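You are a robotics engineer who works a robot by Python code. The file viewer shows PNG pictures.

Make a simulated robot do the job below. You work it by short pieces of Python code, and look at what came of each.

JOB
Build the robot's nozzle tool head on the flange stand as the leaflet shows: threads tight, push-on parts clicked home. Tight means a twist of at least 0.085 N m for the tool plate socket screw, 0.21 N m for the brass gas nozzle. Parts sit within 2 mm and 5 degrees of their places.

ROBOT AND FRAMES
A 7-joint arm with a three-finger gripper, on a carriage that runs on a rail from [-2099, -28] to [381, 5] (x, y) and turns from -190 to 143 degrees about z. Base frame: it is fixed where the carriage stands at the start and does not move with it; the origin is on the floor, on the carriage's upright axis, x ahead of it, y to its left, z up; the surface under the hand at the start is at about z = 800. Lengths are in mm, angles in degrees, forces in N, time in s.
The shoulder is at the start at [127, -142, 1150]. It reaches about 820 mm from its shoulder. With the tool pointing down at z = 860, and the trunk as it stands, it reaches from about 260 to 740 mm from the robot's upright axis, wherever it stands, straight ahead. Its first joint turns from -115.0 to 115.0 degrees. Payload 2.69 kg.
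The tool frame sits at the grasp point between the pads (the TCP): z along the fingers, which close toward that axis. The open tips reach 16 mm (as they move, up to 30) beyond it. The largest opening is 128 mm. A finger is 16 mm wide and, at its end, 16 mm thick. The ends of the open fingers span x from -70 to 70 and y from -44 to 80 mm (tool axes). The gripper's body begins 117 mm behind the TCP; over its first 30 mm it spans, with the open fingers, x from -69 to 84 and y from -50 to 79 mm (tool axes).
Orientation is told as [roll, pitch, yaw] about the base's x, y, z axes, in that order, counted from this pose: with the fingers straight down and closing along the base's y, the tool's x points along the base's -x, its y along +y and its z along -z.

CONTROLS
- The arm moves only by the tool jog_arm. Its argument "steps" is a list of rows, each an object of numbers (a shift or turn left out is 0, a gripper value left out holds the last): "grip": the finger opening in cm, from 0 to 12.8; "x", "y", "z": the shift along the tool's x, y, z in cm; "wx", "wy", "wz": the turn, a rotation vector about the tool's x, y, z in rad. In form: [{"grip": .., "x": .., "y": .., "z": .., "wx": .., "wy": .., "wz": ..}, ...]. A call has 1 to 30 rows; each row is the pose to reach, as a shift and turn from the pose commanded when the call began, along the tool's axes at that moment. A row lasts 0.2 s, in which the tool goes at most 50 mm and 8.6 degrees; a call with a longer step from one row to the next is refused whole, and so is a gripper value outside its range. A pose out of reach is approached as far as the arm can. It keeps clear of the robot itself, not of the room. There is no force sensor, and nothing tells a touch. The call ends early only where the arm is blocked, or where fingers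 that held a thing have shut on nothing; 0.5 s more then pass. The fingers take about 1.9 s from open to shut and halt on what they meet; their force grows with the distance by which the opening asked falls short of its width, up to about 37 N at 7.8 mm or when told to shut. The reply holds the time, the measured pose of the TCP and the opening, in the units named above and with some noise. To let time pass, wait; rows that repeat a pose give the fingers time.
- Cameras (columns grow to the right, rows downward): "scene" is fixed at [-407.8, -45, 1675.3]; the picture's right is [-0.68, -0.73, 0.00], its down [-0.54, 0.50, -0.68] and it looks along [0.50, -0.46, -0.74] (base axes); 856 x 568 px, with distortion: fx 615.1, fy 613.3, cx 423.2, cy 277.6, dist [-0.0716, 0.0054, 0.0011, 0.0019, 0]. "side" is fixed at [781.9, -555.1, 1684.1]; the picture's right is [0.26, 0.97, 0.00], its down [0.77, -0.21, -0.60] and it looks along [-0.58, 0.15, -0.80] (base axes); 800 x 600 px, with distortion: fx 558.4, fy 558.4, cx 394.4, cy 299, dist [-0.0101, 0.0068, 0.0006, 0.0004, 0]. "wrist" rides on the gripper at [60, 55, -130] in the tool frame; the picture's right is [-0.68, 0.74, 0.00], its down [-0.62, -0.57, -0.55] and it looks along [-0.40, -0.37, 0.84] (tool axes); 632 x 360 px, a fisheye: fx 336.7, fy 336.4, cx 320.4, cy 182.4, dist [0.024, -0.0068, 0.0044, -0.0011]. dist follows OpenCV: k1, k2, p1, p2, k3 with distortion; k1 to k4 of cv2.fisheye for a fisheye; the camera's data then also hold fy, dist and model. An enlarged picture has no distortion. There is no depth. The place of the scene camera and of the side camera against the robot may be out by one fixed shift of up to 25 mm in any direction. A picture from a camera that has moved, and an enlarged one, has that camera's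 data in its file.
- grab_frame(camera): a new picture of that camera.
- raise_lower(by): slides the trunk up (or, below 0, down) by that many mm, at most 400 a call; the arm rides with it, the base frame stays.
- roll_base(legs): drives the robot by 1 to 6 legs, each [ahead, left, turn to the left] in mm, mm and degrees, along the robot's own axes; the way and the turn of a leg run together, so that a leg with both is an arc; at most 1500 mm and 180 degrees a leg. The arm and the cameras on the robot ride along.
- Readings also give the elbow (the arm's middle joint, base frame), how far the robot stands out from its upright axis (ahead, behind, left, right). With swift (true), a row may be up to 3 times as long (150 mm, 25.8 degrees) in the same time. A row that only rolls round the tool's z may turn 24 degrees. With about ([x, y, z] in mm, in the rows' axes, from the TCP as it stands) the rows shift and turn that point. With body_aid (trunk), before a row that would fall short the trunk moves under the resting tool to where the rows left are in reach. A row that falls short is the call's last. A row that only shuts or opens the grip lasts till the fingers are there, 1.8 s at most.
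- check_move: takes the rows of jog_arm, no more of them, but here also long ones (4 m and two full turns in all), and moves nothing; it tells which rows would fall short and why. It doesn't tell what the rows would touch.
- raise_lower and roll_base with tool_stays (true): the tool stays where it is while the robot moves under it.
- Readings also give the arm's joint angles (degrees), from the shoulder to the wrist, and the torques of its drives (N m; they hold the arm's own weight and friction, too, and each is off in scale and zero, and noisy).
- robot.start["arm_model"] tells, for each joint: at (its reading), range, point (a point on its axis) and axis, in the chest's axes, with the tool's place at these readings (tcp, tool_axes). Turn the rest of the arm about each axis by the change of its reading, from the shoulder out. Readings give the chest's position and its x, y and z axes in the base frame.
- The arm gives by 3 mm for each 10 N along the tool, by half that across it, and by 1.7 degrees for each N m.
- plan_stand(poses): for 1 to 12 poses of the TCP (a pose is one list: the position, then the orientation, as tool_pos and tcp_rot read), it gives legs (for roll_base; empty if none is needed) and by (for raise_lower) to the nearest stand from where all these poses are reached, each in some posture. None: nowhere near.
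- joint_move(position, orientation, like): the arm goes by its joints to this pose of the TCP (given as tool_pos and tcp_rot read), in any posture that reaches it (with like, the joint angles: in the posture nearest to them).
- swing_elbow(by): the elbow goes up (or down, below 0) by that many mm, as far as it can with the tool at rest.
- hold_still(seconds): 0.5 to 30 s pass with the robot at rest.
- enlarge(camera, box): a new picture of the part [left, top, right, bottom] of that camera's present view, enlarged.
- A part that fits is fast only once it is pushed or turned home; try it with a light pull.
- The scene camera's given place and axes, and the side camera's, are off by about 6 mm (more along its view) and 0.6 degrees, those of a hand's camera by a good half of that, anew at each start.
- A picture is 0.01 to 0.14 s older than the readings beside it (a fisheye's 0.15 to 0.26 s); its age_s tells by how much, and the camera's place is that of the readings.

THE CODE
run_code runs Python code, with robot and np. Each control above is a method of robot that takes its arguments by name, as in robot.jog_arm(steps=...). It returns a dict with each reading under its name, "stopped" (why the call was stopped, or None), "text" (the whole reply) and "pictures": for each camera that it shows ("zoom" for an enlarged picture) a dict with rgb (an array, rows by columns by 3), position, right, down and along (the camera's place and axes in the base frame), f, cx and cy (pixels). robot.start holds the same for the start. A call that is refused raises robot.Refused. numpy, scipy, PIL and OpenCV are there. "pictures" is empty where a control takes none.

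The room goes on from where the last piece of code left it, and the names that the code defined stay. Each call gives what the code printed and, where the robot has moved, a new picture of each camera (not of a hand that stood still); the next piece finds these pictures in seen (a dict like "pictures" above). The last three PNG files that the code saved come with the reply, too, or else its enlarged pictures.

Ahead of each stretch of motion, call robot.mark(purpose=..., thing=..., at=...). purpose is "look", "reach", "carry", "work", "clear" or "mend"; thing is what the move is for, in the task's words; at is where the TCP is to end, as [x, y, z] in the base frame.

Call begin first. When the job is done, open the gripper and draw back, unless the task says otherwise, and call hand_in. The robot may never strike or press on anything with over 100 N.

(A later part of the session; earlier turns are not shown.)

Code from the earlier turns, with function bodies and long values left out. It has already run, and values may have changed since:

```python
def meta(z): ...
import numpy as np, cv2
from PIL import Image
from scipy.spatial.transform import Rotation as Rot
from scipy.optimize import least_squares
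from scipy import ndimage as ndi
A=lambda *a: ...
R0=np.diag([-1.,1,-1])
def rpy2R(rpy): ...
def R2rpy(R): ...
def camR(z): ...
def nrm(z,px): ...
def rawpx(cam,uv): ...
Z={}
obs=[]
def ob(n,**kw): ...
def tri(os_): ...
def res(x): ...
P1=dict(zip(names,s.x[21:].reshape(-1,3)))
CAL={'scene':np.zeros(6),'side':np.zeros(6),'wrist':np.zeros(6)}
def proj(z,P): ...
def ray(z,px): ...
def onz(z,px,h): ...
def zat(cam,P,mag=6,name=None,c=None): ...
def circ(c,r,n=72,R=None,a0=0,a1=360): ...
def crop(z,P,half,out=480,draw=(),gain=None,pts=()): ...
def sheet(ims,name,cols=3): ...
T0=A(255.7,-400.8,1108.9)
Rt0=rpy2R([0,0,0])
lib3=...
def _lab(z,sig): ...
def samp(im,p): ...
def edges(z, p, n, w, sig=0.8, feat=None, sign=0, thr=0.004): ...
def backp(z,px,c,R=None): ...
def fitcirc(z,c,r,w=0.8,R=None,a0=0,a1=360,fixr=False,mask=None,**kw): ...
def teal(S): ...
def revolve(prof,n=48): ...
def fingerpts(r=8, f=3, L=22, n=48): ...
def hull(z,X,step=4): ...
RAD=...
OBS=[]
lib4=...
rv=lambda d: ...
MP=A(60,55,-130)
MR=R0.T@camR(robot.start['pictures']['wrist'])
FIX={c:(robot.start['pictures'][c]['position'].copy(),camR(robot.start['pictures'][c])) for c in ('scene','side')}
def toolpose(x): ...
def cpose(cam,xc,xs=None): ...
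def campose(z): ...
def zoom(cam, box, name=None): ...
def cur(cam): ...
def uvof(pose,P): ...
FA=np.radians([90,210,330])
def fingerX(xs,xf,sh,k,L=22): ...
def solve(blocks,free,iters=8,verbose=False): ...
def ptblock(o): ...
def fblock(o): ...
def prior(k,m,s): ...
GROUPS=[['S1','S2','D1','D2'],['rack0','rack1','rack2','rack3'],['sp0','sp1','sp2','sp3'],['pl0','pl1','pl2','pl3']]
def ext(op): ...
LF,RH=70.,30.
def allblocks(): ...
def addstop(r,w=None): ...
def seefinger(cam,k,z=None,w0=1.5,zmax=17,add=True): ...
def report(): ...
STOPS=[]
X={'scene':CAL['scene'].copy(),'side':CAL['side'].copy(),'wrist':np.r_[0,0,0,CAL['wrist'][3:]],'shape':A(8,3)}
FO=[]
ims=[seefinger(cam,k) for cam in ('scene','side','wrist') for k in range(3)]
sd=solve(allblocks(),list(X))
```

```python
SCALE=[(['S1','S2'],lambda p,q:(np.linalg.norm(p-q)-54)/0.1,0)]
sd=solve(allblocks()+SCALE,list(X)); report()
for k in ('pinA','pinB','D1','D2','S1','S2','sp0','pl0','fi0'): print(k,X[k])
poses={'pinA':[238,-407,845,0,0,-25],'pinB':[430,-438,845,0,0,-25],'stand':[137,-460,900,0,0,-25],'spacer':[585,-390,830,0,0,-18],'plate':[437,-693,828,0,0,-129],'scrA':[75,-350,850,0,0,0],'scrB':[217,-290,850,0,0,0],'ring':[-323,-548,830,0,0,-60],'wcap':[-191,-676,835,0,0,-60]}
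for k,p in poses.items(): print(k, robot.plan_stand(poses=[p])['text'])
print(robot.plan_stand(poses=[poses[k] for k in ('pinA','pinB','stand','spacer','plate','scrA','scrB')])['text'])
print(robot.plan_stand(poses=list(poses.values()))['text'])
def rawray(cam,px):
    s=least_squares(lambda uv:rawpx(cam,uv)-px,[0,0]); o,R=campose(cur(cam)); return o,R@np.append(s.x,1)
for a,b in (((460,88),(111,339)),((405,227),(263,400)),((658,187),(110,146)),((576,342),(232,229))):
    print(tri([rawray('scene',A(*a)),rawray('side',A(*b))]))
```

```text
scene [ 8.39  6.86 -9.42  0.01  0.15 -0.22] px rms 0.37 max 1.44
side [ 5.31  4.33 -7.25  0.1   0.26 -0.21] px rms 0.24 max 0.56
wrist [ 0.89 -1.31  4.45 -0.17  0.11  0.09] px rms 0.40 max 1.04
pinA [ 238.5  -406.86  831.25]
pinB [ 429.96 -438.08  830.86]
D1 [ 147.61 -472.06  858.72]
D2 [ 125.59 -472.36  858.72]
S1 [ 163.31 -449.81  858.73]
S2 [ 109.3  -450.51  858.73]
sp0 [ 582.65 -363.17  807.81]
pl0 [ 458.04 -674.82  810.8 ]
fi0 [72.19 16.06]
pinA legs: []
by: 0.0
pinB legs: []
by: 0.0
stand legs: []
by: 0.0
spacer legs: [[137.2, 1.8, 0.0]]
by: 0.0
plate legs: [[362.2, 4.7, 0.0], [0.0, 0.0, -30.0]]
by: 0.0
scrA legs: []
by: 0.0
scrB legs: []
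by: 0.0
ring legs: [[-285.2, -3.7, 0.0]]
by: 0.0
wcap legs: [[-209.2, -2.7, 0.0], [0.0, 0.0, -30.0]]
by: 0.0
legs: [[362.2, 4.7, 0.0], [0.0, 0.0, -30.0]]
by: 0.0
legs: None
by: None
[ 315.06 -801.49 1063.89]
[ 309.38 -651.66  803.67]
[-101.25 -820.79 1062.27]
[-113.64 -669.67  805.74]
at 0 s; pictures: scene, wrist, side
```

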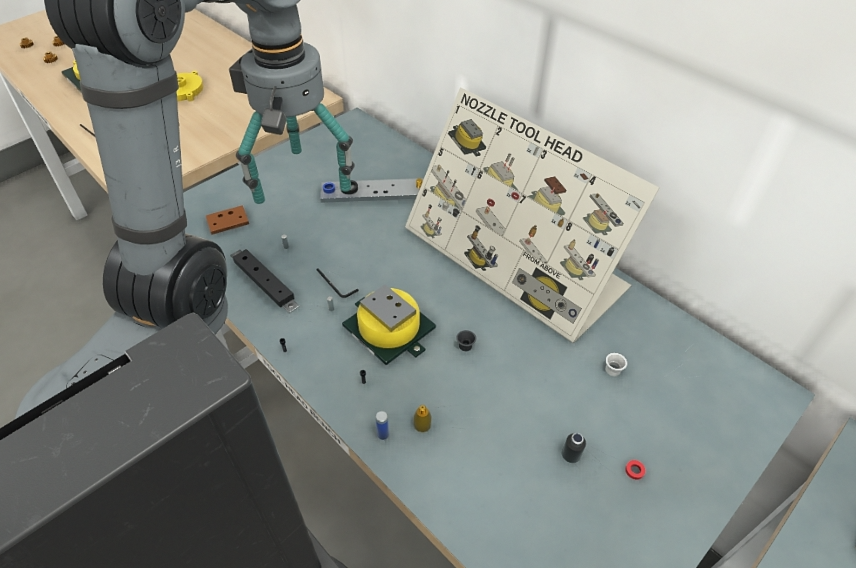

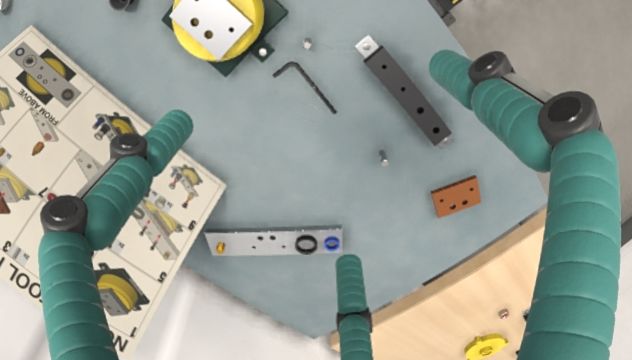

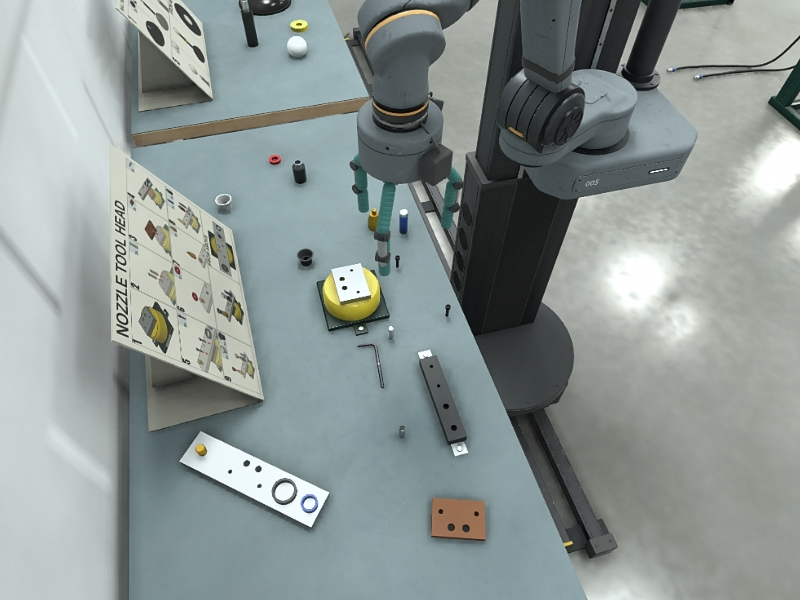

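```python
lib5=r'''
def S(p=None,r=None,g=None,v=40,w=8,n=None,d=None): return dict(p=p,r=r,g=g,v=v,w=w,n=n,d=d)
def plan(segs,sm=2,start=None):
    q=(CMD if start is None else start).copy(); Q=[q]; T=[0]; G=[]
    for s in segs:
        e=q.copy()
        if s['p'] is not None: e[:3]=np.asarray(s['p'],float)-OFF[:3]
        if s['r'] is not None: e[3:]=(A(0,0,s['r']) if np.isscalar(s['r']) else np.asarray(s['r'],float))-OFF[3:]
        if s['d'] is not None: e[:len(s['d'])]+=np.asarray(s['d'],float)
        t=s['n'] or max(np.linalg.norm(e[:3]-q[:3])/s['v'],np.linalg.norm(e[3:]-q[3:])/s['w'],1e-3)
        if s['g'] is not None: G.append((T[-1],s['g']))
        Q.append(e); T.append(T[-1]+t); q=e
    Q=np.array(Q); T=np.array(T); N=max(1,int(np.ceil(T[-1]+sm-1e-6))); k=(N-sm)/T[-1]; T=T*k
    out=[]
    for i in range(1,N+1):
        ts=np.linspace(i-sm,i,41); out.append([np.interp(ts,T,Q[:,j]).mean() for j in range(6)])
    gr={}
    for t,g in G: gr[min(N-1,int(np.ceil(t*k+(sm if t>0 else 0)-1e-6)))]=g
    return np.array(out),gr
def torows(path,gr,base,i0=0):
    p0,Rb=toolpose(base); rows=[]
    for i,q in enumerate(path):
        p,R=toolpose(q); d=Rb.T@(p-p0)/10; w=Rot.from_matrix(Rb.T@R).as_rotvec()
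        row={k:round(float(v),6) for k,v in zip(('x','y','z','wx','wy','wz'),np.r_[d,w]) if abs(v)>1e-6}
        if i+i0 in gr: row['grip']=gr[i+i0]/10
        rows.append(row or {'x':0.0})
    return rows
def show(r):
    print('t %.1f'%r['time'],'pos',r['tool_pos'],r['tcp_rot'],'cmd',CMD,'open',r['opening'],'\n   q',r['joint angles'],'tq',r['joint torques'],'chest',r['chest position'][2],'STOPPED '+str(r['stopped']) if r['stopped'] else '')
def run(path,gr,quiet=False):
    global CMD,LAST
    for i in range(0,len(path),30):
        r=robot.jog_arm(steps=torows(path[i:i+30],gr,CMD,i)); CMD=path[i:i+30][-1].copy(); LAST=r
        k=addstop(r,r['pictures'].get('wrist')); STOPS[k]['cmd']=CMD.copy()
        if not quiet or r['stopped']: show(r)
        if r['stopped']: print(r['text']); raise RuntimeError('stopped')
    return r
def go(*segs,sm=2,quiet=False): return run(*plan(segs,sm),quiet=quiet)
def check(*segs,sm=2):
    path,gr=plan(segs,sm); idx=np.unique(np.linspace(0,len(path)-1,min(30,len(path))).round().astype(int))
    t=robot.check_move(steps=torows(path[idx],{},CMD))['text']; print(len(path),'rows:',t); return t
def grip(g,quiet=False): return run(CMD[None].copy(),{0:g},quiet)
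def seept(n,cam='wrist',r=None,w=0.8,mag=None,mininl=0.7,add=True,**kw):
    r=r or RAD[n]; z=zat(cam,X[n],mag or (4 if cam=='wrist' else 6))
    if z is None: return None
    f=fitcirc(z,X[n],r,w=w,**kw)
    if f is None or f['inl']<mininl or abs(f['r']-r)>0.3: return None
    if add: OBS.append(dict(n=n,cam=cam,stop=z['stop'],uv=nrm(z,f['px']),f=z['f'],sd=0.35))
    f['z']=z; return f
def here(): return X['st%d'%(len(STOPS)-1)]
def free_here(): i=len(STOPS)-1; return ['st%d'%i,'fi%d'%i]
'''
exec(lib5)
CMD=A(256.2,-400.7,1108.6,0,0,0); OFF=np.zeros(6); STOPS[0]['cmd']=CMD.copy()
pa=X['pinA'].copy()
segs=[S([pa[0],pa[1],905],-25,g=34),S([pa[0],pa[1],878],v=15)]
check(*segs)
robot.mark(purpose='reach',thing='dowel pin',at=[float(pa[0]),float(pa[1]),846.])
r=go(*segs); print(STOPS[-1]['b'], r['pictures'].keys())
```

```text
9 rows: every row is in reach
t 2.3 pos [237.4, -405.9, 878.2] [0.0, 0.1, -24.9] cmd [ 238.5  -406.86  878.      0.      0.    -25.  ] open 34.0 
   q [59.3, 10.7, 37.0, 129.6, -4.2, 15.5, -48.7] tq [0.4, 0.38, -11.44, -2.62, 0.05, -0.1, -0.12] chest 1169.8 
[ 238.47 -406.7   877.7    -0.01    0.11  -24.95] dict_keys([])
at 2 s; pictures: scene, wrist, side
```

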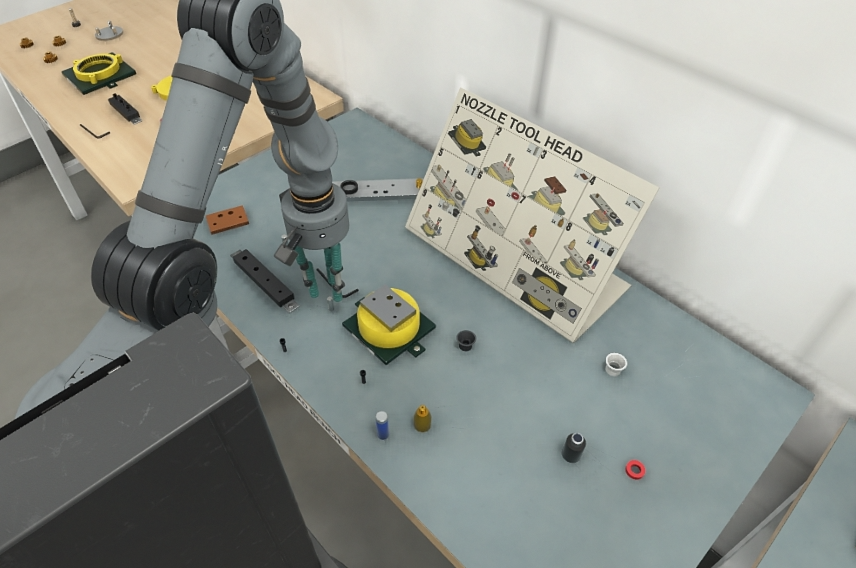

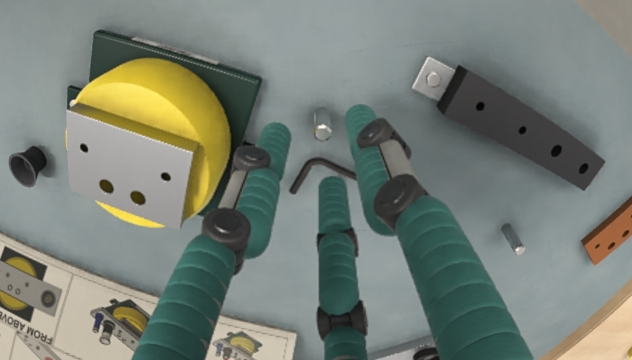

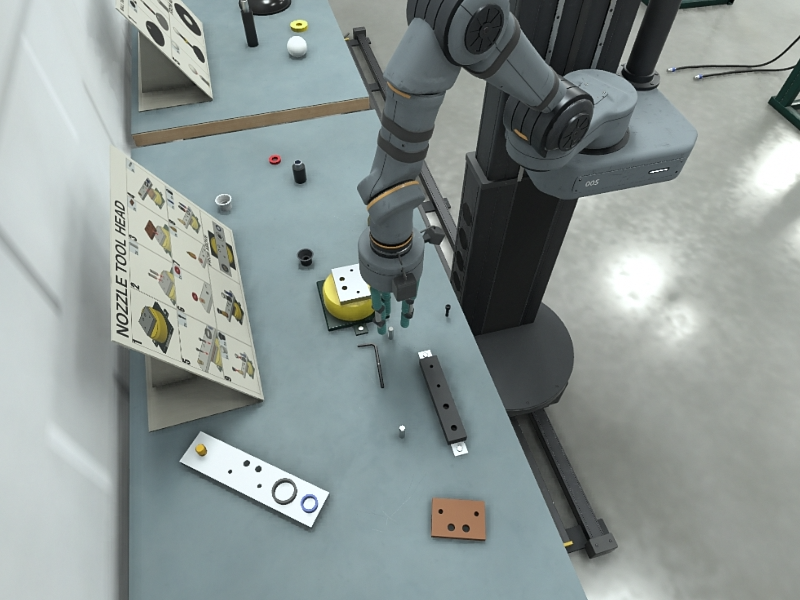

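```python
for s_ in STOPS: s_['read']=s_['b']*.8+s_['a']*.2
X['st1']=STOPS[1]['read'].copy()
for n in ('S1','S2','D1','D2','rack0','rack1','rack2','rack3','sp3','sp2'):
    f=seept(n,w=2.0); print(n, None if f is None else (f['c']-X[n],round(f['r'],2),f['inl']))
sd=solve(allblocks(),list(X))
ims=[seefinger(cam,k) for cam in ('scene','side','wrist') for k in range(3)]
sd=solve(allblocks(),list(X)); report(); sheet(ims,'a.png')
for k in ('st0','st1','fi0','fi1','shape','pinA','pinB','D1','D2','S1','S2','sp0','pl0'): print(k,X[k],sd[k])
P=X['pinA']; zw=zat('wrist',P-[0,0,10],5)
sheet([crop(zw,P-[0,0,10],14,out=700,draw=[circ(P,4,24),circ(P-[0,0,1],5,24),circ(P-[0,0,31],5,24)])],'b.png',1)
```

```text
S1 (array([-0.03,  0.47,  0.  ]), np.float64(3.02), np.float64(0.9777777777777777))
S2 (array([0.11, 0.42, 0.  ]), np.float64(2.99), np.float64(1.0))
D1 (array([-0.01,  0.56,  0.  ]), np.float64(5.2), np.float64(1.0))
D2 (array([0.07, 0.57, 0.  ]), np.float64(5.19), np.float64(1.0))
rack0 (array([-1.32,  0.19,  0.  ]), np.float64(5.15), np.float64(1.0))
rack1 (array([-1.19,  0.19,  0.  ]), np.float64(5.17), np.float64(1.0))
rack2 (array([-0.93,  0.14,  0.  ]), np.float64(3.1), np.float64(1.0))
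rack3 (array([-0.74,  0.15,  0.  ]), np.float64(3.12), np.float64(1.0))
sp3 (array([-1.81,  0.42,  0.  ]), np.float64(3.43), np.float64(0.9777777777777777))
sp2 (array([-1.97,  0.44,  0.  ]), np.float64(5.36), np.float64(1.0))
scene [ 6.8   8.2  -7.92  0.02  0.17 -0.22] px rms 0.37 max 1.45
side [ 6.82  4.19 -5.65  0.09  0.25 -0.19] px rms 0.24 max 0.56
wrist [ 1.01 -1.18  4.04 -0.16  0.11  0.1 ] px rms 0.34 max 1.05
st0 [ 255.83 -400.6  1108.57    0.02    0.01    0.04] [0.3  0.31 0.39 0.05 0.05 0.06]
st1 [ 238.5  -406.54  877.74    0.01    0.09  -24.96] [0.3  0.31 0.39 0.06 0.05 0.06]
fi0 [72.37 16.07] [0.17 0.3 ]
fi1 [25.1  29.88] [0.07 0.32]
shape [7.92 2.75] [0.03 0.53]
pinA [ 238.54 -406.86  830.46] [0.35 0.36 0.75]
pinB [ 430.51 -438.19  830.07] [0.63 0.48 0.83]
D1 [ 147.38 -472.22  858.04] [0.39 0.37 0.63]
D2 [ 125.3  -472.52  858.04] [0.42 0.38 0.63]
S1 [ 163.15 -449.92  858.04] [0.36 0.34 0.63]
S2 [ 108.96 -450.62  858.04] [0.45 0.36 0.63]
sp0 [ 583.63 -363.1   806.92] [0.86 0.51 0.72]
pl0 [ 458.63 -675.59  810.02] [0.66 0.76 0.75]
at 2 s; pictures: a.png, b.png
```

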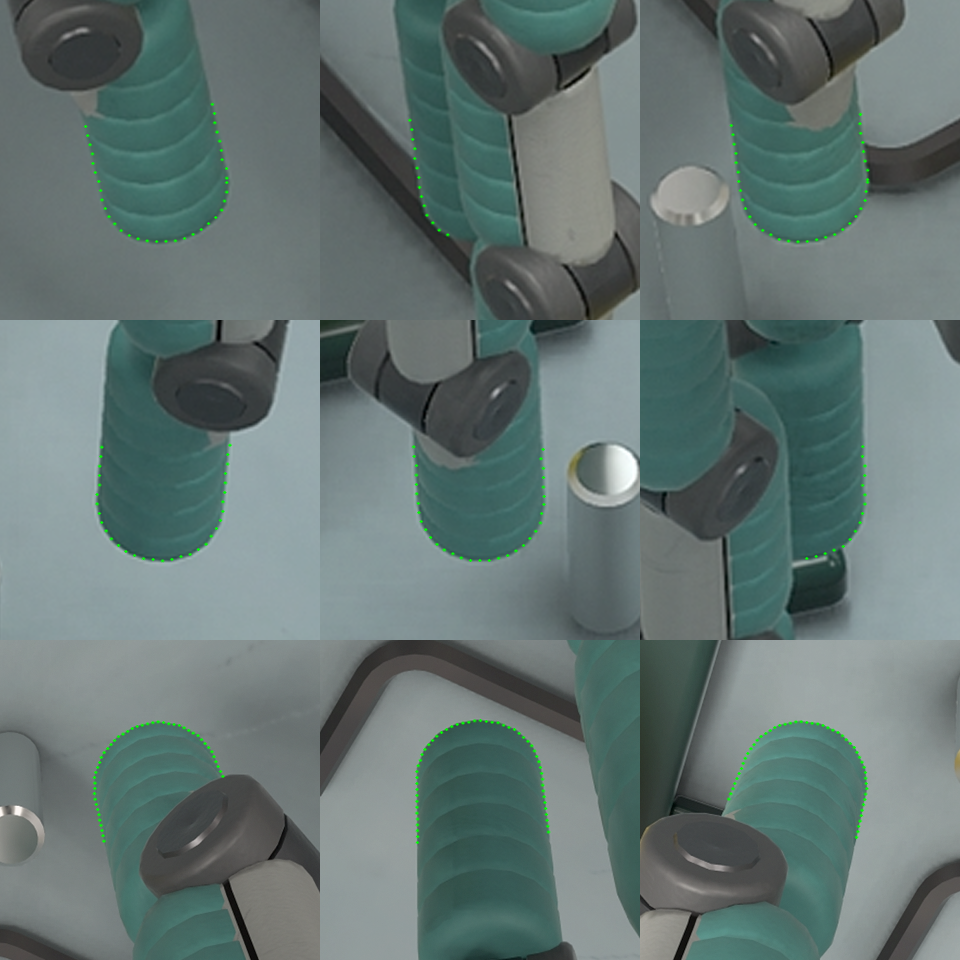

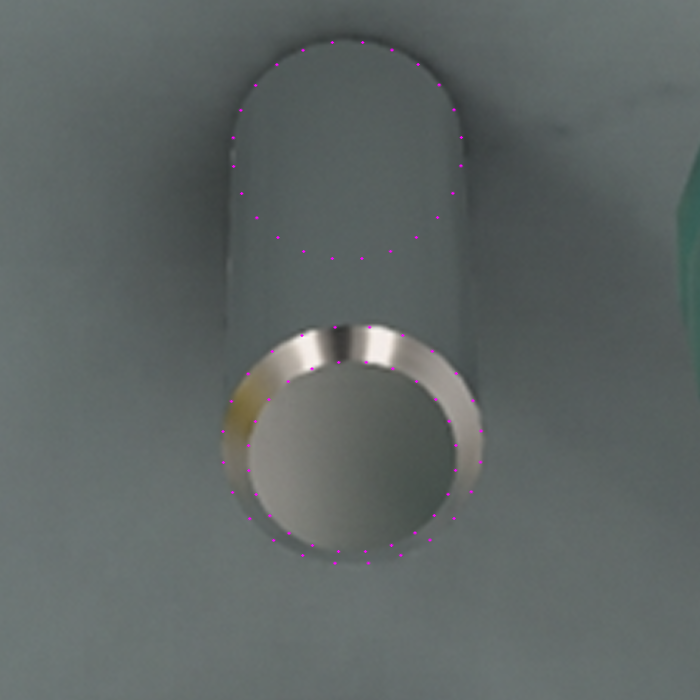

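```python
AM=robot.start['arm_model']
def fk(q,full=False):
    R=np.eye(3); t=np.zeros(3); pts=[]; axs=[]
    for i in range(7):
        a=np.array(AM['axis'][i]); a/=np.linalg.norm(a); p=np.array(AM['point'][i]); pts.append(R@p+t); axs.append(R@a)
        Ri=Rot.from_rotvec(a*np.radians(q[i]-AM['at'][i])).as_matrix(); t=R@(p-Ri@p)+t; R=R@Ri
    P=R@np.array(AM['tcp'])+t; RR=R@np.array(AM['tool_axes']).T
    return (P,RR,np.array(pts),np.array(axs)) if full else (P,RR)
def jac(q):
    P,R,pts,axs=fk(q,True); return np.vstack([np.cross(axs,P-pts).T,axs.T])
def ik(p,yaw,q0,chest,head=0,W=A(.3,1,1,1,1,1,1)):
    Rh=rv([0,0,head]); pt=Rh.T@(np.array(p)-chest); q=np.array(q0,float); P0_,R0_=fk(q); y0=R2rpy(R0_)[2]
    for u in np.r_[np.linspace(0,1,40),1,1,1,1]:
        P,R=fk(q); J=jac(q); J[3:]*=300
        e=np.r_[P0_+u*(pt-P0_)-P,300*Rot.from_matrix(rpy2R([0,0,y0+u*(yaw-head-y0)])@R.T).as_rotvec()]
        q+=np.degrees(W*(J.T@np.linalg.solve((J*W)@J.T+np.eye(6)*1,e)))
    return q,np.linalg.norm(fk(q)[0]-pt)
q=LAST['joint angles']; ch=A(0,0,1169.8); print(fk(q)[0]+ch)
for dz in (0,-100,-200):
    for k,p in (('pinA',[238,-407,845]),('D',[147,-472,895]),('pinB',[430,-438,845])):
        print(dz,k,*ik(p,-25,q,ch+[0,0,dz]))
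check(S([238.5,-406.8,844],v=12))
```

```text
[ 238.63 -406.74  879.44]
0 pinA [ 59.13  11.16  44.05 128.71  -2.12   8.37 -47.37] 1.6077746776921858e-13
0 D [ 67.    18.5   37.83 118.83  -6.86  27.01 -67.36] 5.684341886080802e-14
0 pinB [ 51.87  -2.84  56.32  90.14 -10.03  38.93 -34.06] 1.6077746776921858e-13
-100 pinA [ 59.95   9.9   24.55 128.34  -8.01  31.42 -52.86] 1.8419372902394174e-13
-100 D [ 67.93  17.15  22.64 114.33 -13.17  50.13 -73.25] 1.530555893832145e-13
-100 pinB [ 52.26  -3.39  42.84  89.66 -14.73  55.44 -38.61] 1.530555893832145e-13
-200 pinA [ 60.96   8.35  10.34 119.14 -15.82  59.06 -60.14] 1.1718571004216928e-13
-200 D [ 69.2   15.3   13.36 101.52 -21.65  76.87 -81.16] 1.302446348448666e-13
-200 pinB [ 52.78  -4.09  33.99  80.18 -21.96  77.75 -45.65] 1.757785650632539e-13
5 rows: every row is in reach
at 2 s; pictures: scene, wrist, side
```

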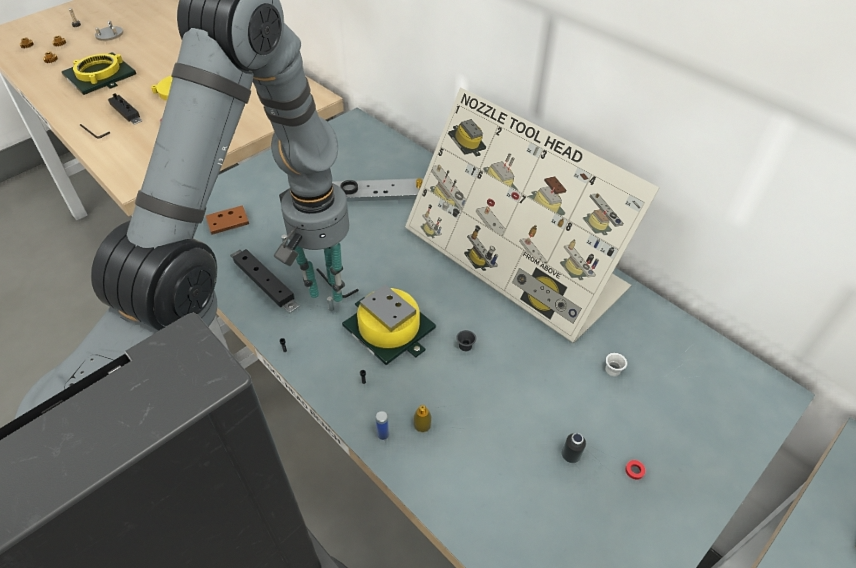

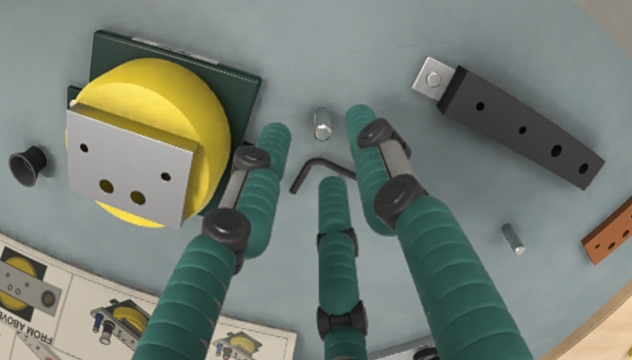

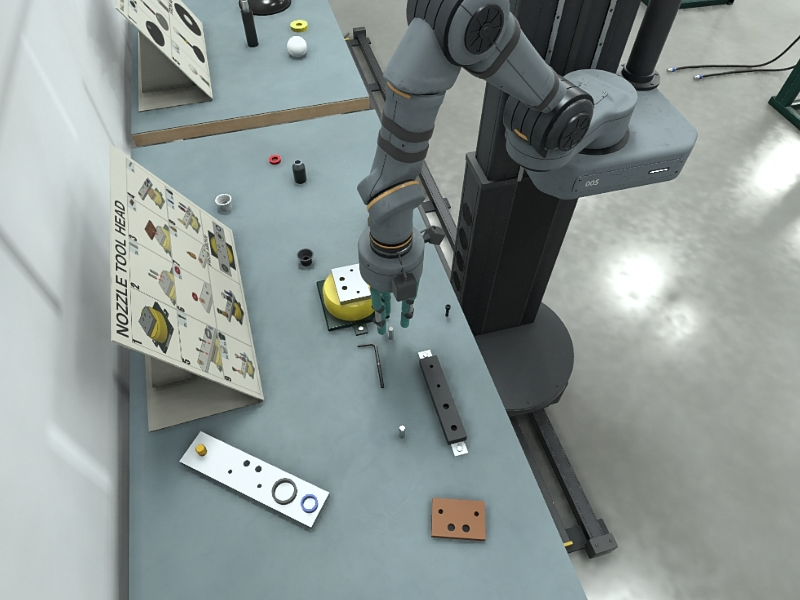

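```python
OFF[:]=here()-CMD; OFF[3:]=0
pa=X['pinA'].copy()
go(S([pa[0],pa[1],844],v=12,g=22)); print(STOPS[-1]['b'])
r=grip(0); print(STOPS[-1]['b'])
assert 6<r['opening']<11
gz=STOPS[-1]['b'][2]; pinE=gz-(pa[2]-32); print('pin end below TCP',pinE)
d=X['D1'].copy()
robot.mark(purpose='carry',thing='dowel pin',at=[float(d[0]),float(d[1]),float(d[2]-10+pinE)])
go(S([pa[0],pa[1],875],v=20),S([pa[0]-25,pa[1]-18,d[2]+pinE+22],v=30),S([d[0],d[1],d[2]+pinE+20],v=35),S([d[0],d[1],d[2]+pinE+5],v=10)); print(STOPS[-1]['b'])
```

```text
t 3.6 pos [239.3, -407.4, 844.2] [0.0, 0.1, -24.9] cmd [ 238.55 -407.19  844.26    0.      0.    -25.  ] open 21.9 
   q [58.8, 11.5, 44.2, 128.5, -2.7, 8.6, -47.0] tq [0.54, 0.22, -11.95, -1.97, 0.07, -0.07, -0.13] chest 1169.8 
[ 237.69 -407.42  844.61    0.13    0.06  -24.88]
t 4.6 pos [239.2, -407.3, 844.3] [0.0, 0.1, -24.9] cmd [ 238.55 -407.19  844.26    0.      0.    -25.  ] open 9.9 
   q [58.9, 11.5, 44.1, 128.5, -2.6, 8.6, -47.0] tq [0.14, 0.04, -11.65, -2.33, -0.03, 0.01, -0.07] chest 1169.8 
[ 237.6  -407.33  844.73    0.12    0.05  -24.88]
pin end below TCP 46.265343286945836
t 6.9 pos [147.6, -473.4, 910.5] [0.1, 0.1, -24.8] cmd [ 147.39 -472.54  909.56    0.      0.    -25.  ] open 9.9 
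   q [71.5, 11.7, 35.0, 119.1, -7.8, 30.1, -65.8] tq [-0.25, 0.53, -12.24, -3.74, 0.04, -0.09, -0.01] chest 1169.8 
[ 148.88 -473.71  910.85   -0.07    0.02  -24.95]
at 7 s; pictures: scene, wrist, side
```

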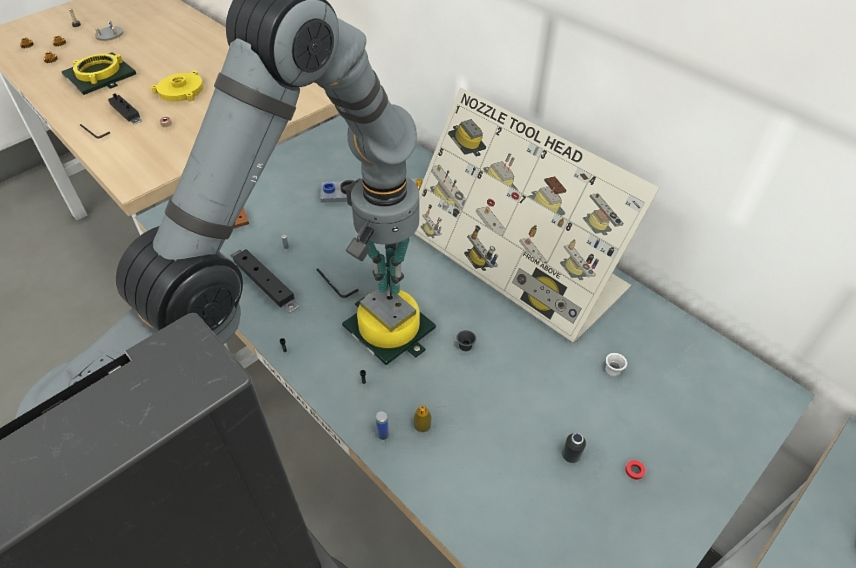

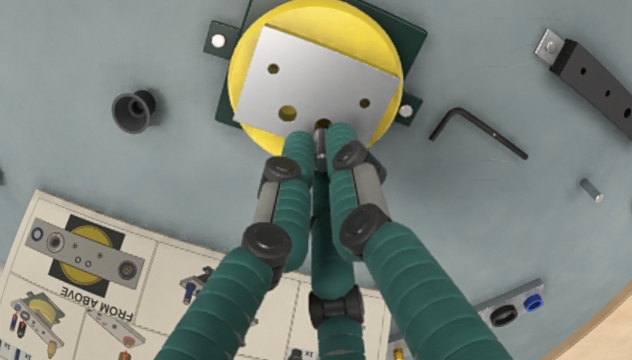

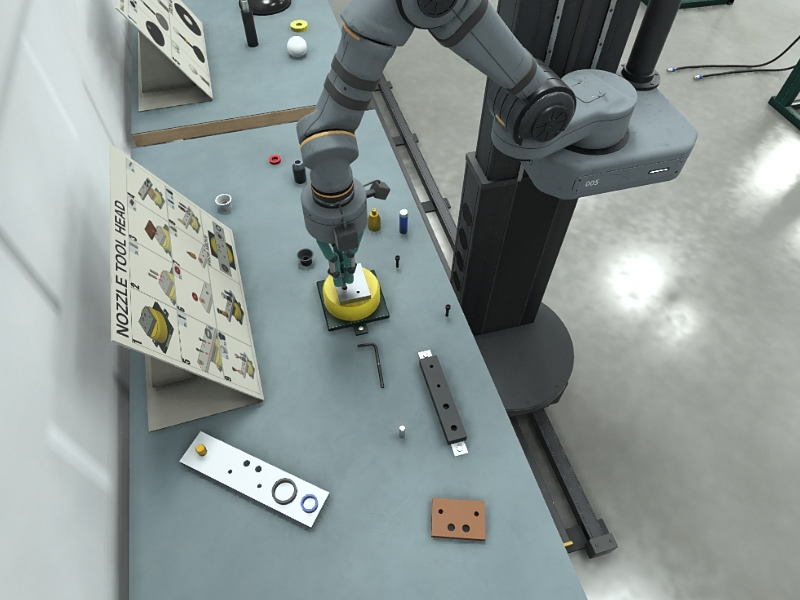

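```python
for s_ in STOPS: s_['read']=(s_['b']+s_['a'])/2
src=lib4[lib4.index('def allblocks'):lib4.index('def addstop')].replace('[.4]*3+[.08]*3','[.6]*3+[.07]*3'); exec(src)
def loc(names,fingers=(),full=False,w=2.0,verbose=True):
    i=len(STOPS)-1
    OBS[:]=[o for o in OBS if not(o['stop']==i and o['cam']=='wrist' and o['n'] in names)]
    got=[]
    for n in names:
        if seept(n,w=w if len(got)<2 else 0.8) is not None:
            got.append(n)
            if len(got)<=2: solve(allblocks(),free_here())
    sd=solve(allblocks(),free_here()); ims=[]
    if fingers:
        FO[:]=[o for o in FO if o['stop']!=i]
        ims=[seefinger(cam,k,zmax=12) for cam in fingers for k in range(3)]
        sd=solve(allblocks(),free_here())
    if full: sd=solve(allblocks(),[k for k in X]); report()
    rr=[np.linalg.norm(b[1](*[X[k] for k in b[0]]))*o['sd'] for o in OBS if o['stop']==i and o['cam']=='wrist' for b in [ptblock(o)]]
    if verbose: print('loc',here(),'-cmd',here()-CMD,'sd',sd['st%d'%i][:3],got,np.round(rr,1),'fi',X['fi%d'%i])
    return ims
def tool2base(P,x=None):
    p,R=toolpose(here() if x is None else x); return p+np.asarray(P,float)@R.T
def base2tool(P,x=None):
    p,R=toolpose(here() if x is None else x); return (np.asarray(P,float)-p)@R
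def views(P,half,draw=(),gain=0.7,name='a.png',cams=('scene','side','wrist'),out=520,wm=5):
    global VZ
    VZ={c:zat(c,P,6 if c!='wrist' else wm) for c in cams}
    sheet([crop(z,P,half,out=out,draw=draw,gain=gain) for z in VZ.values() if z is not None],name,len(cams))
ims=loc(['S1','S2','D2','rack3','rack2'],fingers=('scene','side','wrist'),full=True); sheet(ims,'b.png')
print(X['D1'],X['D2'],X['pinA'])
e=tool2base([0,0,pinE]); print(e)
views(X['D1']+[0,0,5],14,draw=[circ(e+[0,0,1],5,36),circ(X['D1'],5.2,18)])
```

```text
scene [ 7.71  7.12 -8.44 -0.01  0.14 -0.21] px rms 0.38 max 1.45
side [ 6.13  4.14 -6.52  0.11  0.27 -0.23] px rms 0.25 max 0.55
wrist [ 1.01 -1.32  3.98 -0.17  0.14  0.11] px rms 0.34 max 1.07
loc [ 147.62 -473.75  910.84    0.02    0.01  -24.85] -cmd [ 0.23 -1.21  1.28  0.02  0.01  0.15] sd [0.4  0.38 0.39] ['S1', 'S2', 'D2', 'rack3', 'rack2'] [0.3 0.1 0.5 0.2 0.1] fi [12.27 28.37]
[ 147.52 -471.87  858.56] [ 125.5  -472.14  858.56] [ 238.52 -406.59  831.06]
[ 147.62 -473.73  864.57]
at 7 s; pictures: b.png, a.png
```

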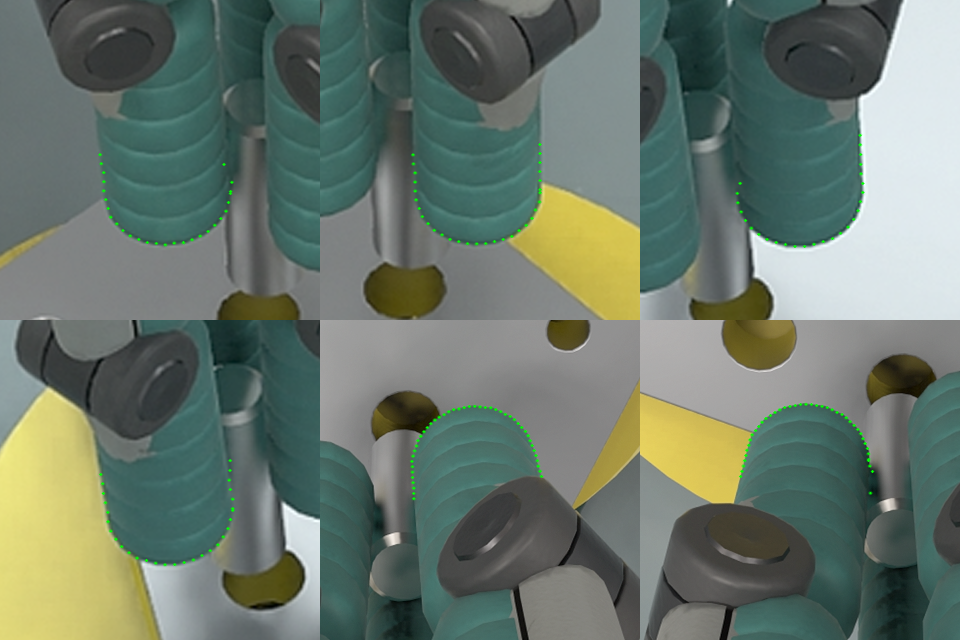

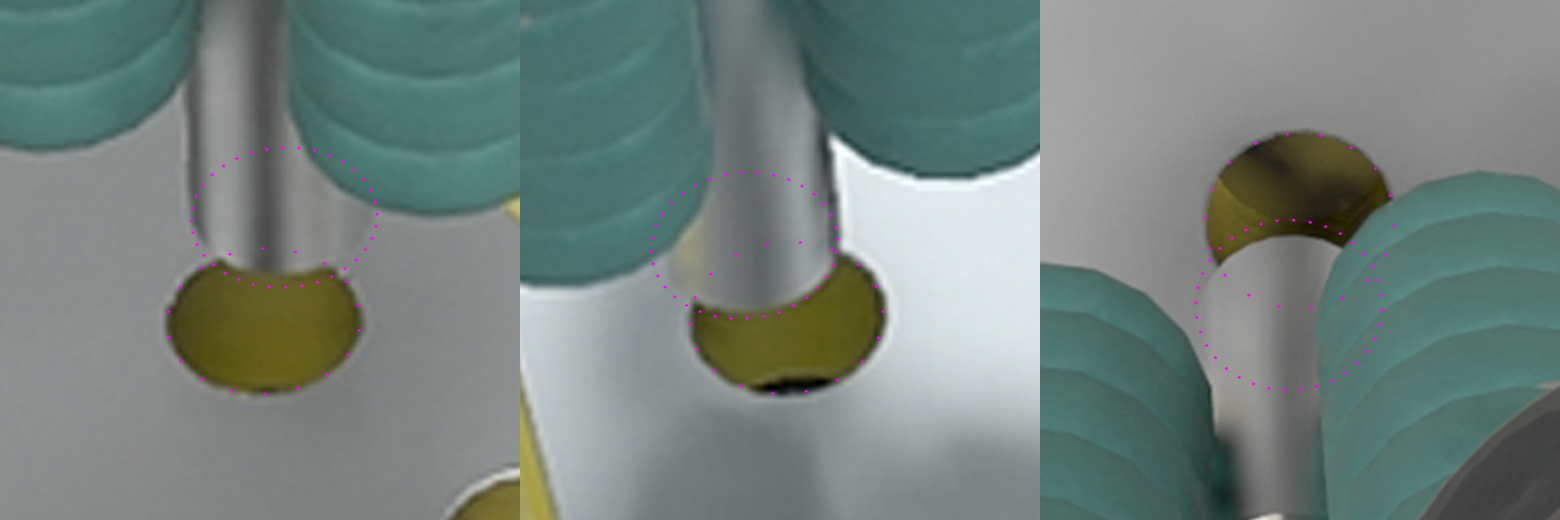

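```python
def fingermask(z,grow=0.8,only_front=None):
    st=z['stop']; hs=[]; o=campose(z)[0]
    for j in range(3):
        F=fingerX(X['st%d'%st],X['fi%d'%st]+[0,grow],X['shape']+[grow,0],j,90)
        if only_front is not None:
            v=(o-only_front)[:2]; v/=np.linalg.norm(v)
            if (F.mean(0)-only_front)[:2]@v<-6: continue
        hs.append(cv2.convexHull(proj(z,F).astype(np.float32)))
    return lambda e: np.array([all(cv2.pointPolygonTest(h,(float(a),float(b)),False)<0 for h in hs) for a,b in e],bool)
def fitsolid(parts,c,zs,w=1.2,tilt=False,zsd=5,t0=(0,0),name=None,half=14,at=None,masked=True,gain=0.7,thr=0.01):
    # parts: list of (profile, hmin, hmax): convex pieces of a turned part; outline points with height in the range are used
    x=np.r_[np.asarray(c,float),t0]; x0=x.copy(); PP=[revolve(p[0],72) for p in parts]
    W=lambda x,P: x[:3]+P@rv([x[3],x[4],0]).T
    for it in range(4):
        E=[]
        for z in zs:
            o,Rc=campose(z); sc=z['f']/((x[:3]-o)@Rc[:,2]); fm=fingermask(z,only_front=x[:3])
            hs=[cv2.convexHull(proj(z,W(x,P)).astype(np.float32)) for P in PP]
            for j,(P,(pr,h0,h1)) in enumerate(zip(PP,parts)):
                q,nn,X3=hull(z,W(x,P),max(1.5,0.4*sc)); h=(X3-x[:3])@rv([x[3],x[4],0])[:,2]; m=(h>=h0-1e-3)&(h<=h1+1e-3)
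                if masked: m&=fm(q)
                for k,hh in enumerate(hs):
                    if k!=j: m&=np.array([cv2.pointPolygonTest(hh,(float(a),float(b)),True)<-0.4*sc for a,b in q])
                if m.sum()<3: continue
                e,ok,b=edges(z,q[m],nn[m],max(1.5,sc*w*(1,.6,.35,.25)[it]),thr=thr)
                if ok.any(): E.append((z,P,e[ok],nn[m][ok],sc,np.minimum(1,b[ok]/0.04)))
        def fn(x): return np.r_[np.concatenate([((e*nn).sum(1)-(proj(z,W(x,P))@nn.T).max(0))/sc/0.12*wt for z,P,e,nn,sc,wt in E]),(x[:3]-x0[:3])/[5,5,zsd],(x[3:]-x0[3:])/(5 if tilt else 1e-3)]
        s=least_squares(fn,x,loss='cauchy'); x=s.x
    if name: sheet([crop(z,x[:3] if at is None else x[:3]+[0,0,at],half,out=520,gain=gain,pts=[e for zz,P,e,*_ in E if zz is z],draw=[hull(z,W(x,P),5)[2] for P in PP]) for z in zs],name,len(zs))
    return x
PIN=[(4,0),(5,1),(5,31),(4,32)]
x=fitsolid([(PIN,0,14)],e+[0,0,1],list(VZ.values()),name='a.png'); tp=base2tool(x[:3]); print(x,tp)
def shift(dv,v=10,n=None,**kw): return go(S(d=dv,v=v,n=n,**kw),sm=1)
shift(X['D1']+[0,0,1.2]-x[:3],n=2)
loc(['S1','S2','D2','rack3']); e=tool2base(tp); print('pin end - hole',e-X['D1'])
views(X['D1']+[0,0,3],14,draw=[circ(e+[0,0,1],5,36),circ(X['D1'],5.2,18)],name='b.png')
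```

```text
[ 147.9  -473.62  865.49    0.     -0.  ] [-0.21  0.22 45.35]
t 7.8 pos [146.6, -470.8, 904.9] [0.0, 0.1, -25.0] cmd [ 147.02 -470.8   903.83    0.      0.    -25.  ] open 9.9 
   q [71.5, 12.0, 35.8, 119.7, -7.4, 28.5, -65.6] tq [-0.13, 0.13, -11.92, -4.04, -0.01, -0.04, -0.02] chest 1169.8 
loc [ 145.99 -471.65  904.16    0.05    0.11  -24.9 ] -cmd [-1.03 -0.85  0.32  0.05  0.11  0.1 ] sd [0.05 0.09 0.17] ['S1', 'S2', 'D2', 'rack3'] [0.3 0.2 0.  0.1] fi [12.95 27.89]
pin end - hole [-1.31  0.41  0.25]
at 8 s; pictures: scene, wrist, side, a.png, b.png
```

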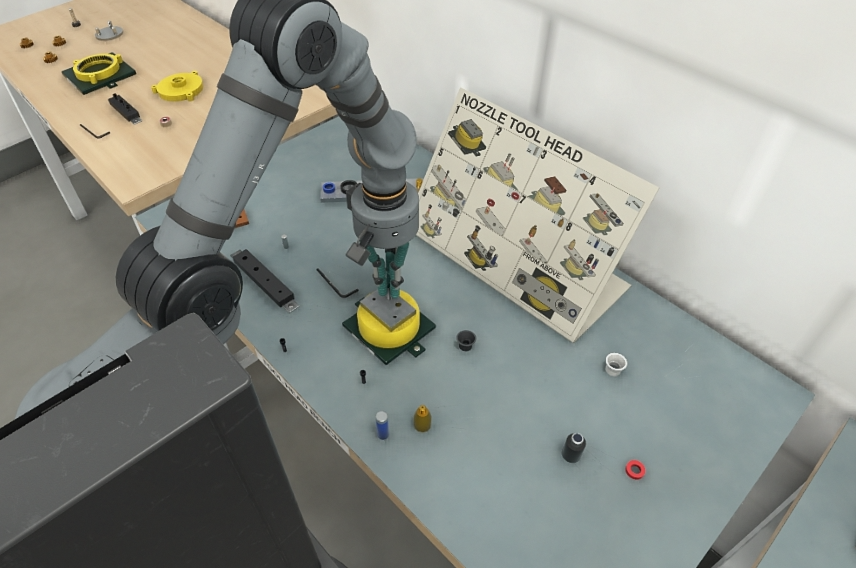

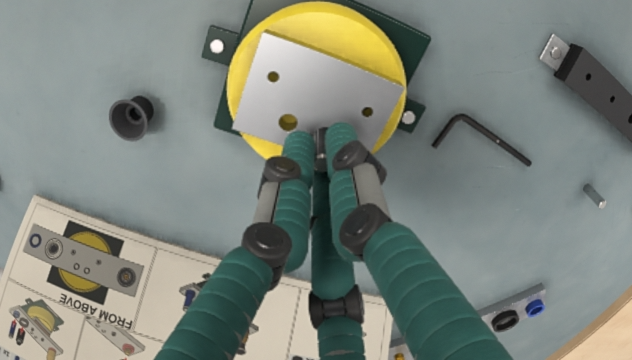

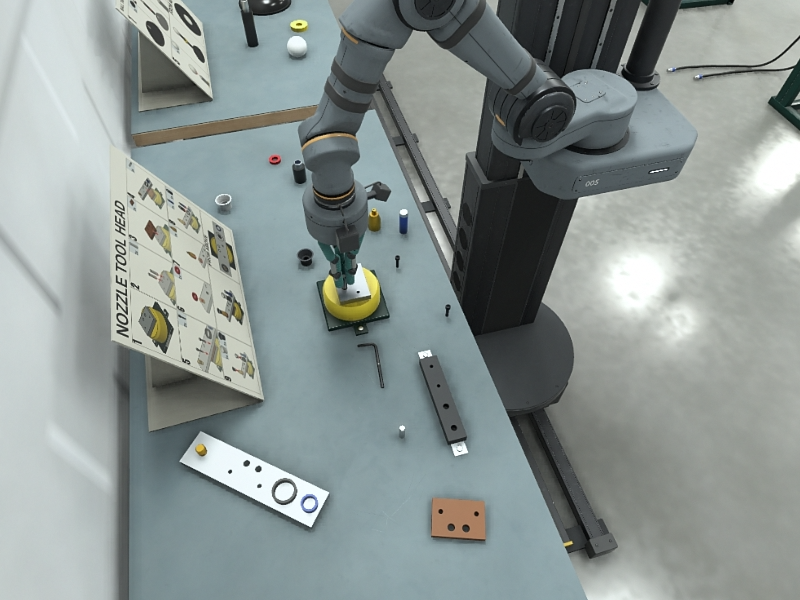

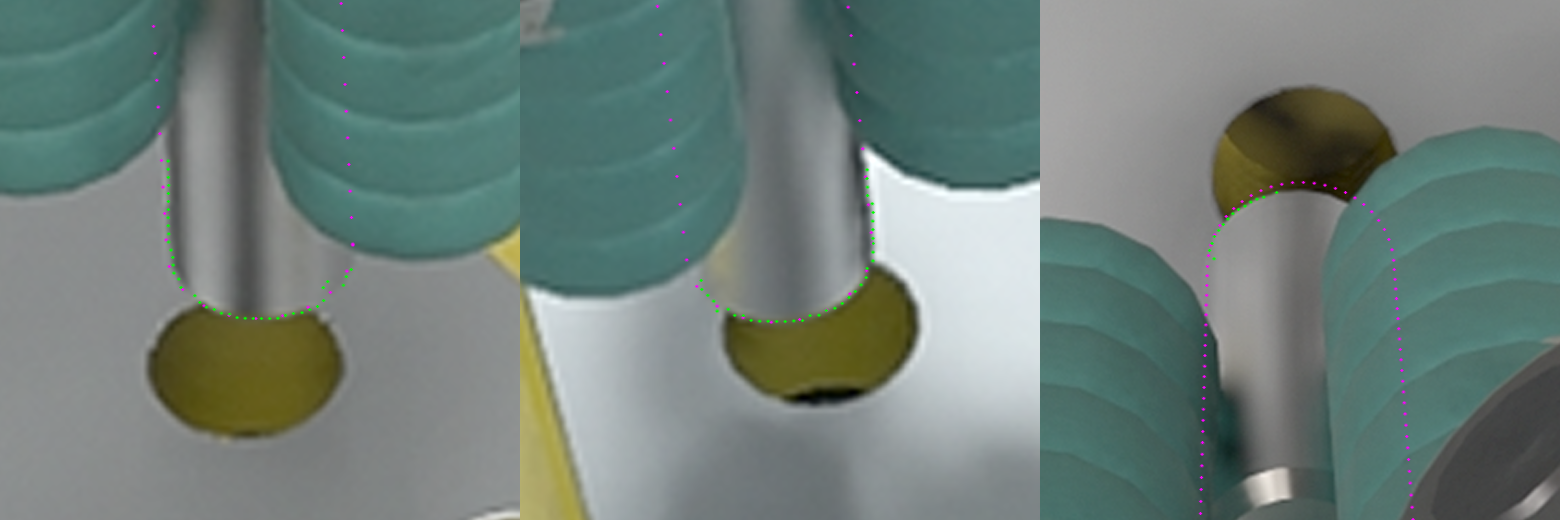

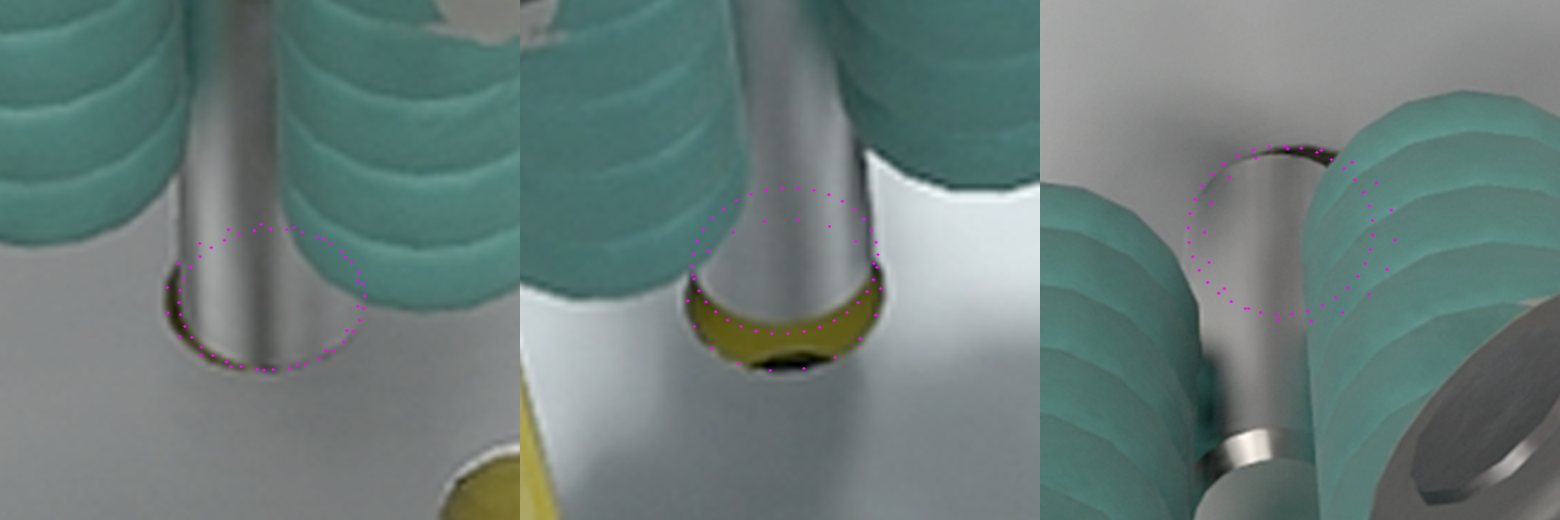

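```python
import time
g=robot.grab_frame(camera='wrist'); print(g['text'],g['taken'],meta(g['pictures']['wrist'])['position'],g['pictures']['wrist']['age_s']); print(STOPS[-1]['b'], tool2base(MP,STOPS[-1]['b']))
ims=loc(['S1','S2','D2','rack3'],fingers=('scene','side','wrist')); e=tool2base(tp); print('pin end - hole',e-X['D1'])
views(X['D1']+[0,0,3],14,draw=[circ(e+[0,0,1],5,36),circ(X['D1'],5.2,18)],name='b.png')
x=fitsolid([(PIN,0,14)],e,list(VZ.values()),name='a.png',w=0.5); print(x[:3]-X['D1'],base2tool(x[:3]))
for o in FO: 
    b=fblock(o); print(o['cam'],o['stop'],o['k'],round(float(np.sqrt(np.mean(b[1](*[X[k] for k in b[0]])**2))),2),end=' | ')
```

```text
taken  [ 115.8 -396.7 1035.1] 0.18
[ 146.9  -471.57  904.9     0.08    0.12  -24.89] [ 115.8 -396.7 1035.1]
loc [ 145.98 -471.58  904.2     0.01    0.08  -24.9 ] -cmd [-1.04 -0.77  0.37  0.01  0.08  0.1 ] sd [0.04 0.06 0.11] ['S1', 'S2', 'D2', 'rack3'] [0.4 0.3 0.1 0.1] fi [12.28 28.06]
pin end - hole [-1.32  0.44  0.3 ]
[-1.43  0.35  0.94] [-0.15  0.09 44.71]
scene 0 0 0.28 | scene 0 1 0.21 | scene 0 2 0.24 | side 0 0 0.23 | side 0 1 0.15 | side 0 2 0.23 | wrist 0 0 0.35 | wrist 0 1 0.14 | wrist 0 2 0.26 | scene 1 0 0.28 | scene 1 1 0.3 | scene 1 2 0.2 | side 1 0 0.31 | side 1 1 0.24 | side 1 2 0.39 | wrist 1 0 0.23 | wrist 1 1 0.15 | wrist 1 2 0.34 | scene 4 0 0.39 | scene 4 2 0.32 | side 4 0 0.69 | side 4 1 0.66 | wrist 4 0 0.39 | wrist 4 2 0.51 | scene 5 0 0.51 | scene 5 2 0.41 | side 5 0 0.25 | side 5 1 0.22 | wrist 5 0 0.22 | wrist 5 2 0.33 |
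at 8 s; pictures: b.png, a.png
```

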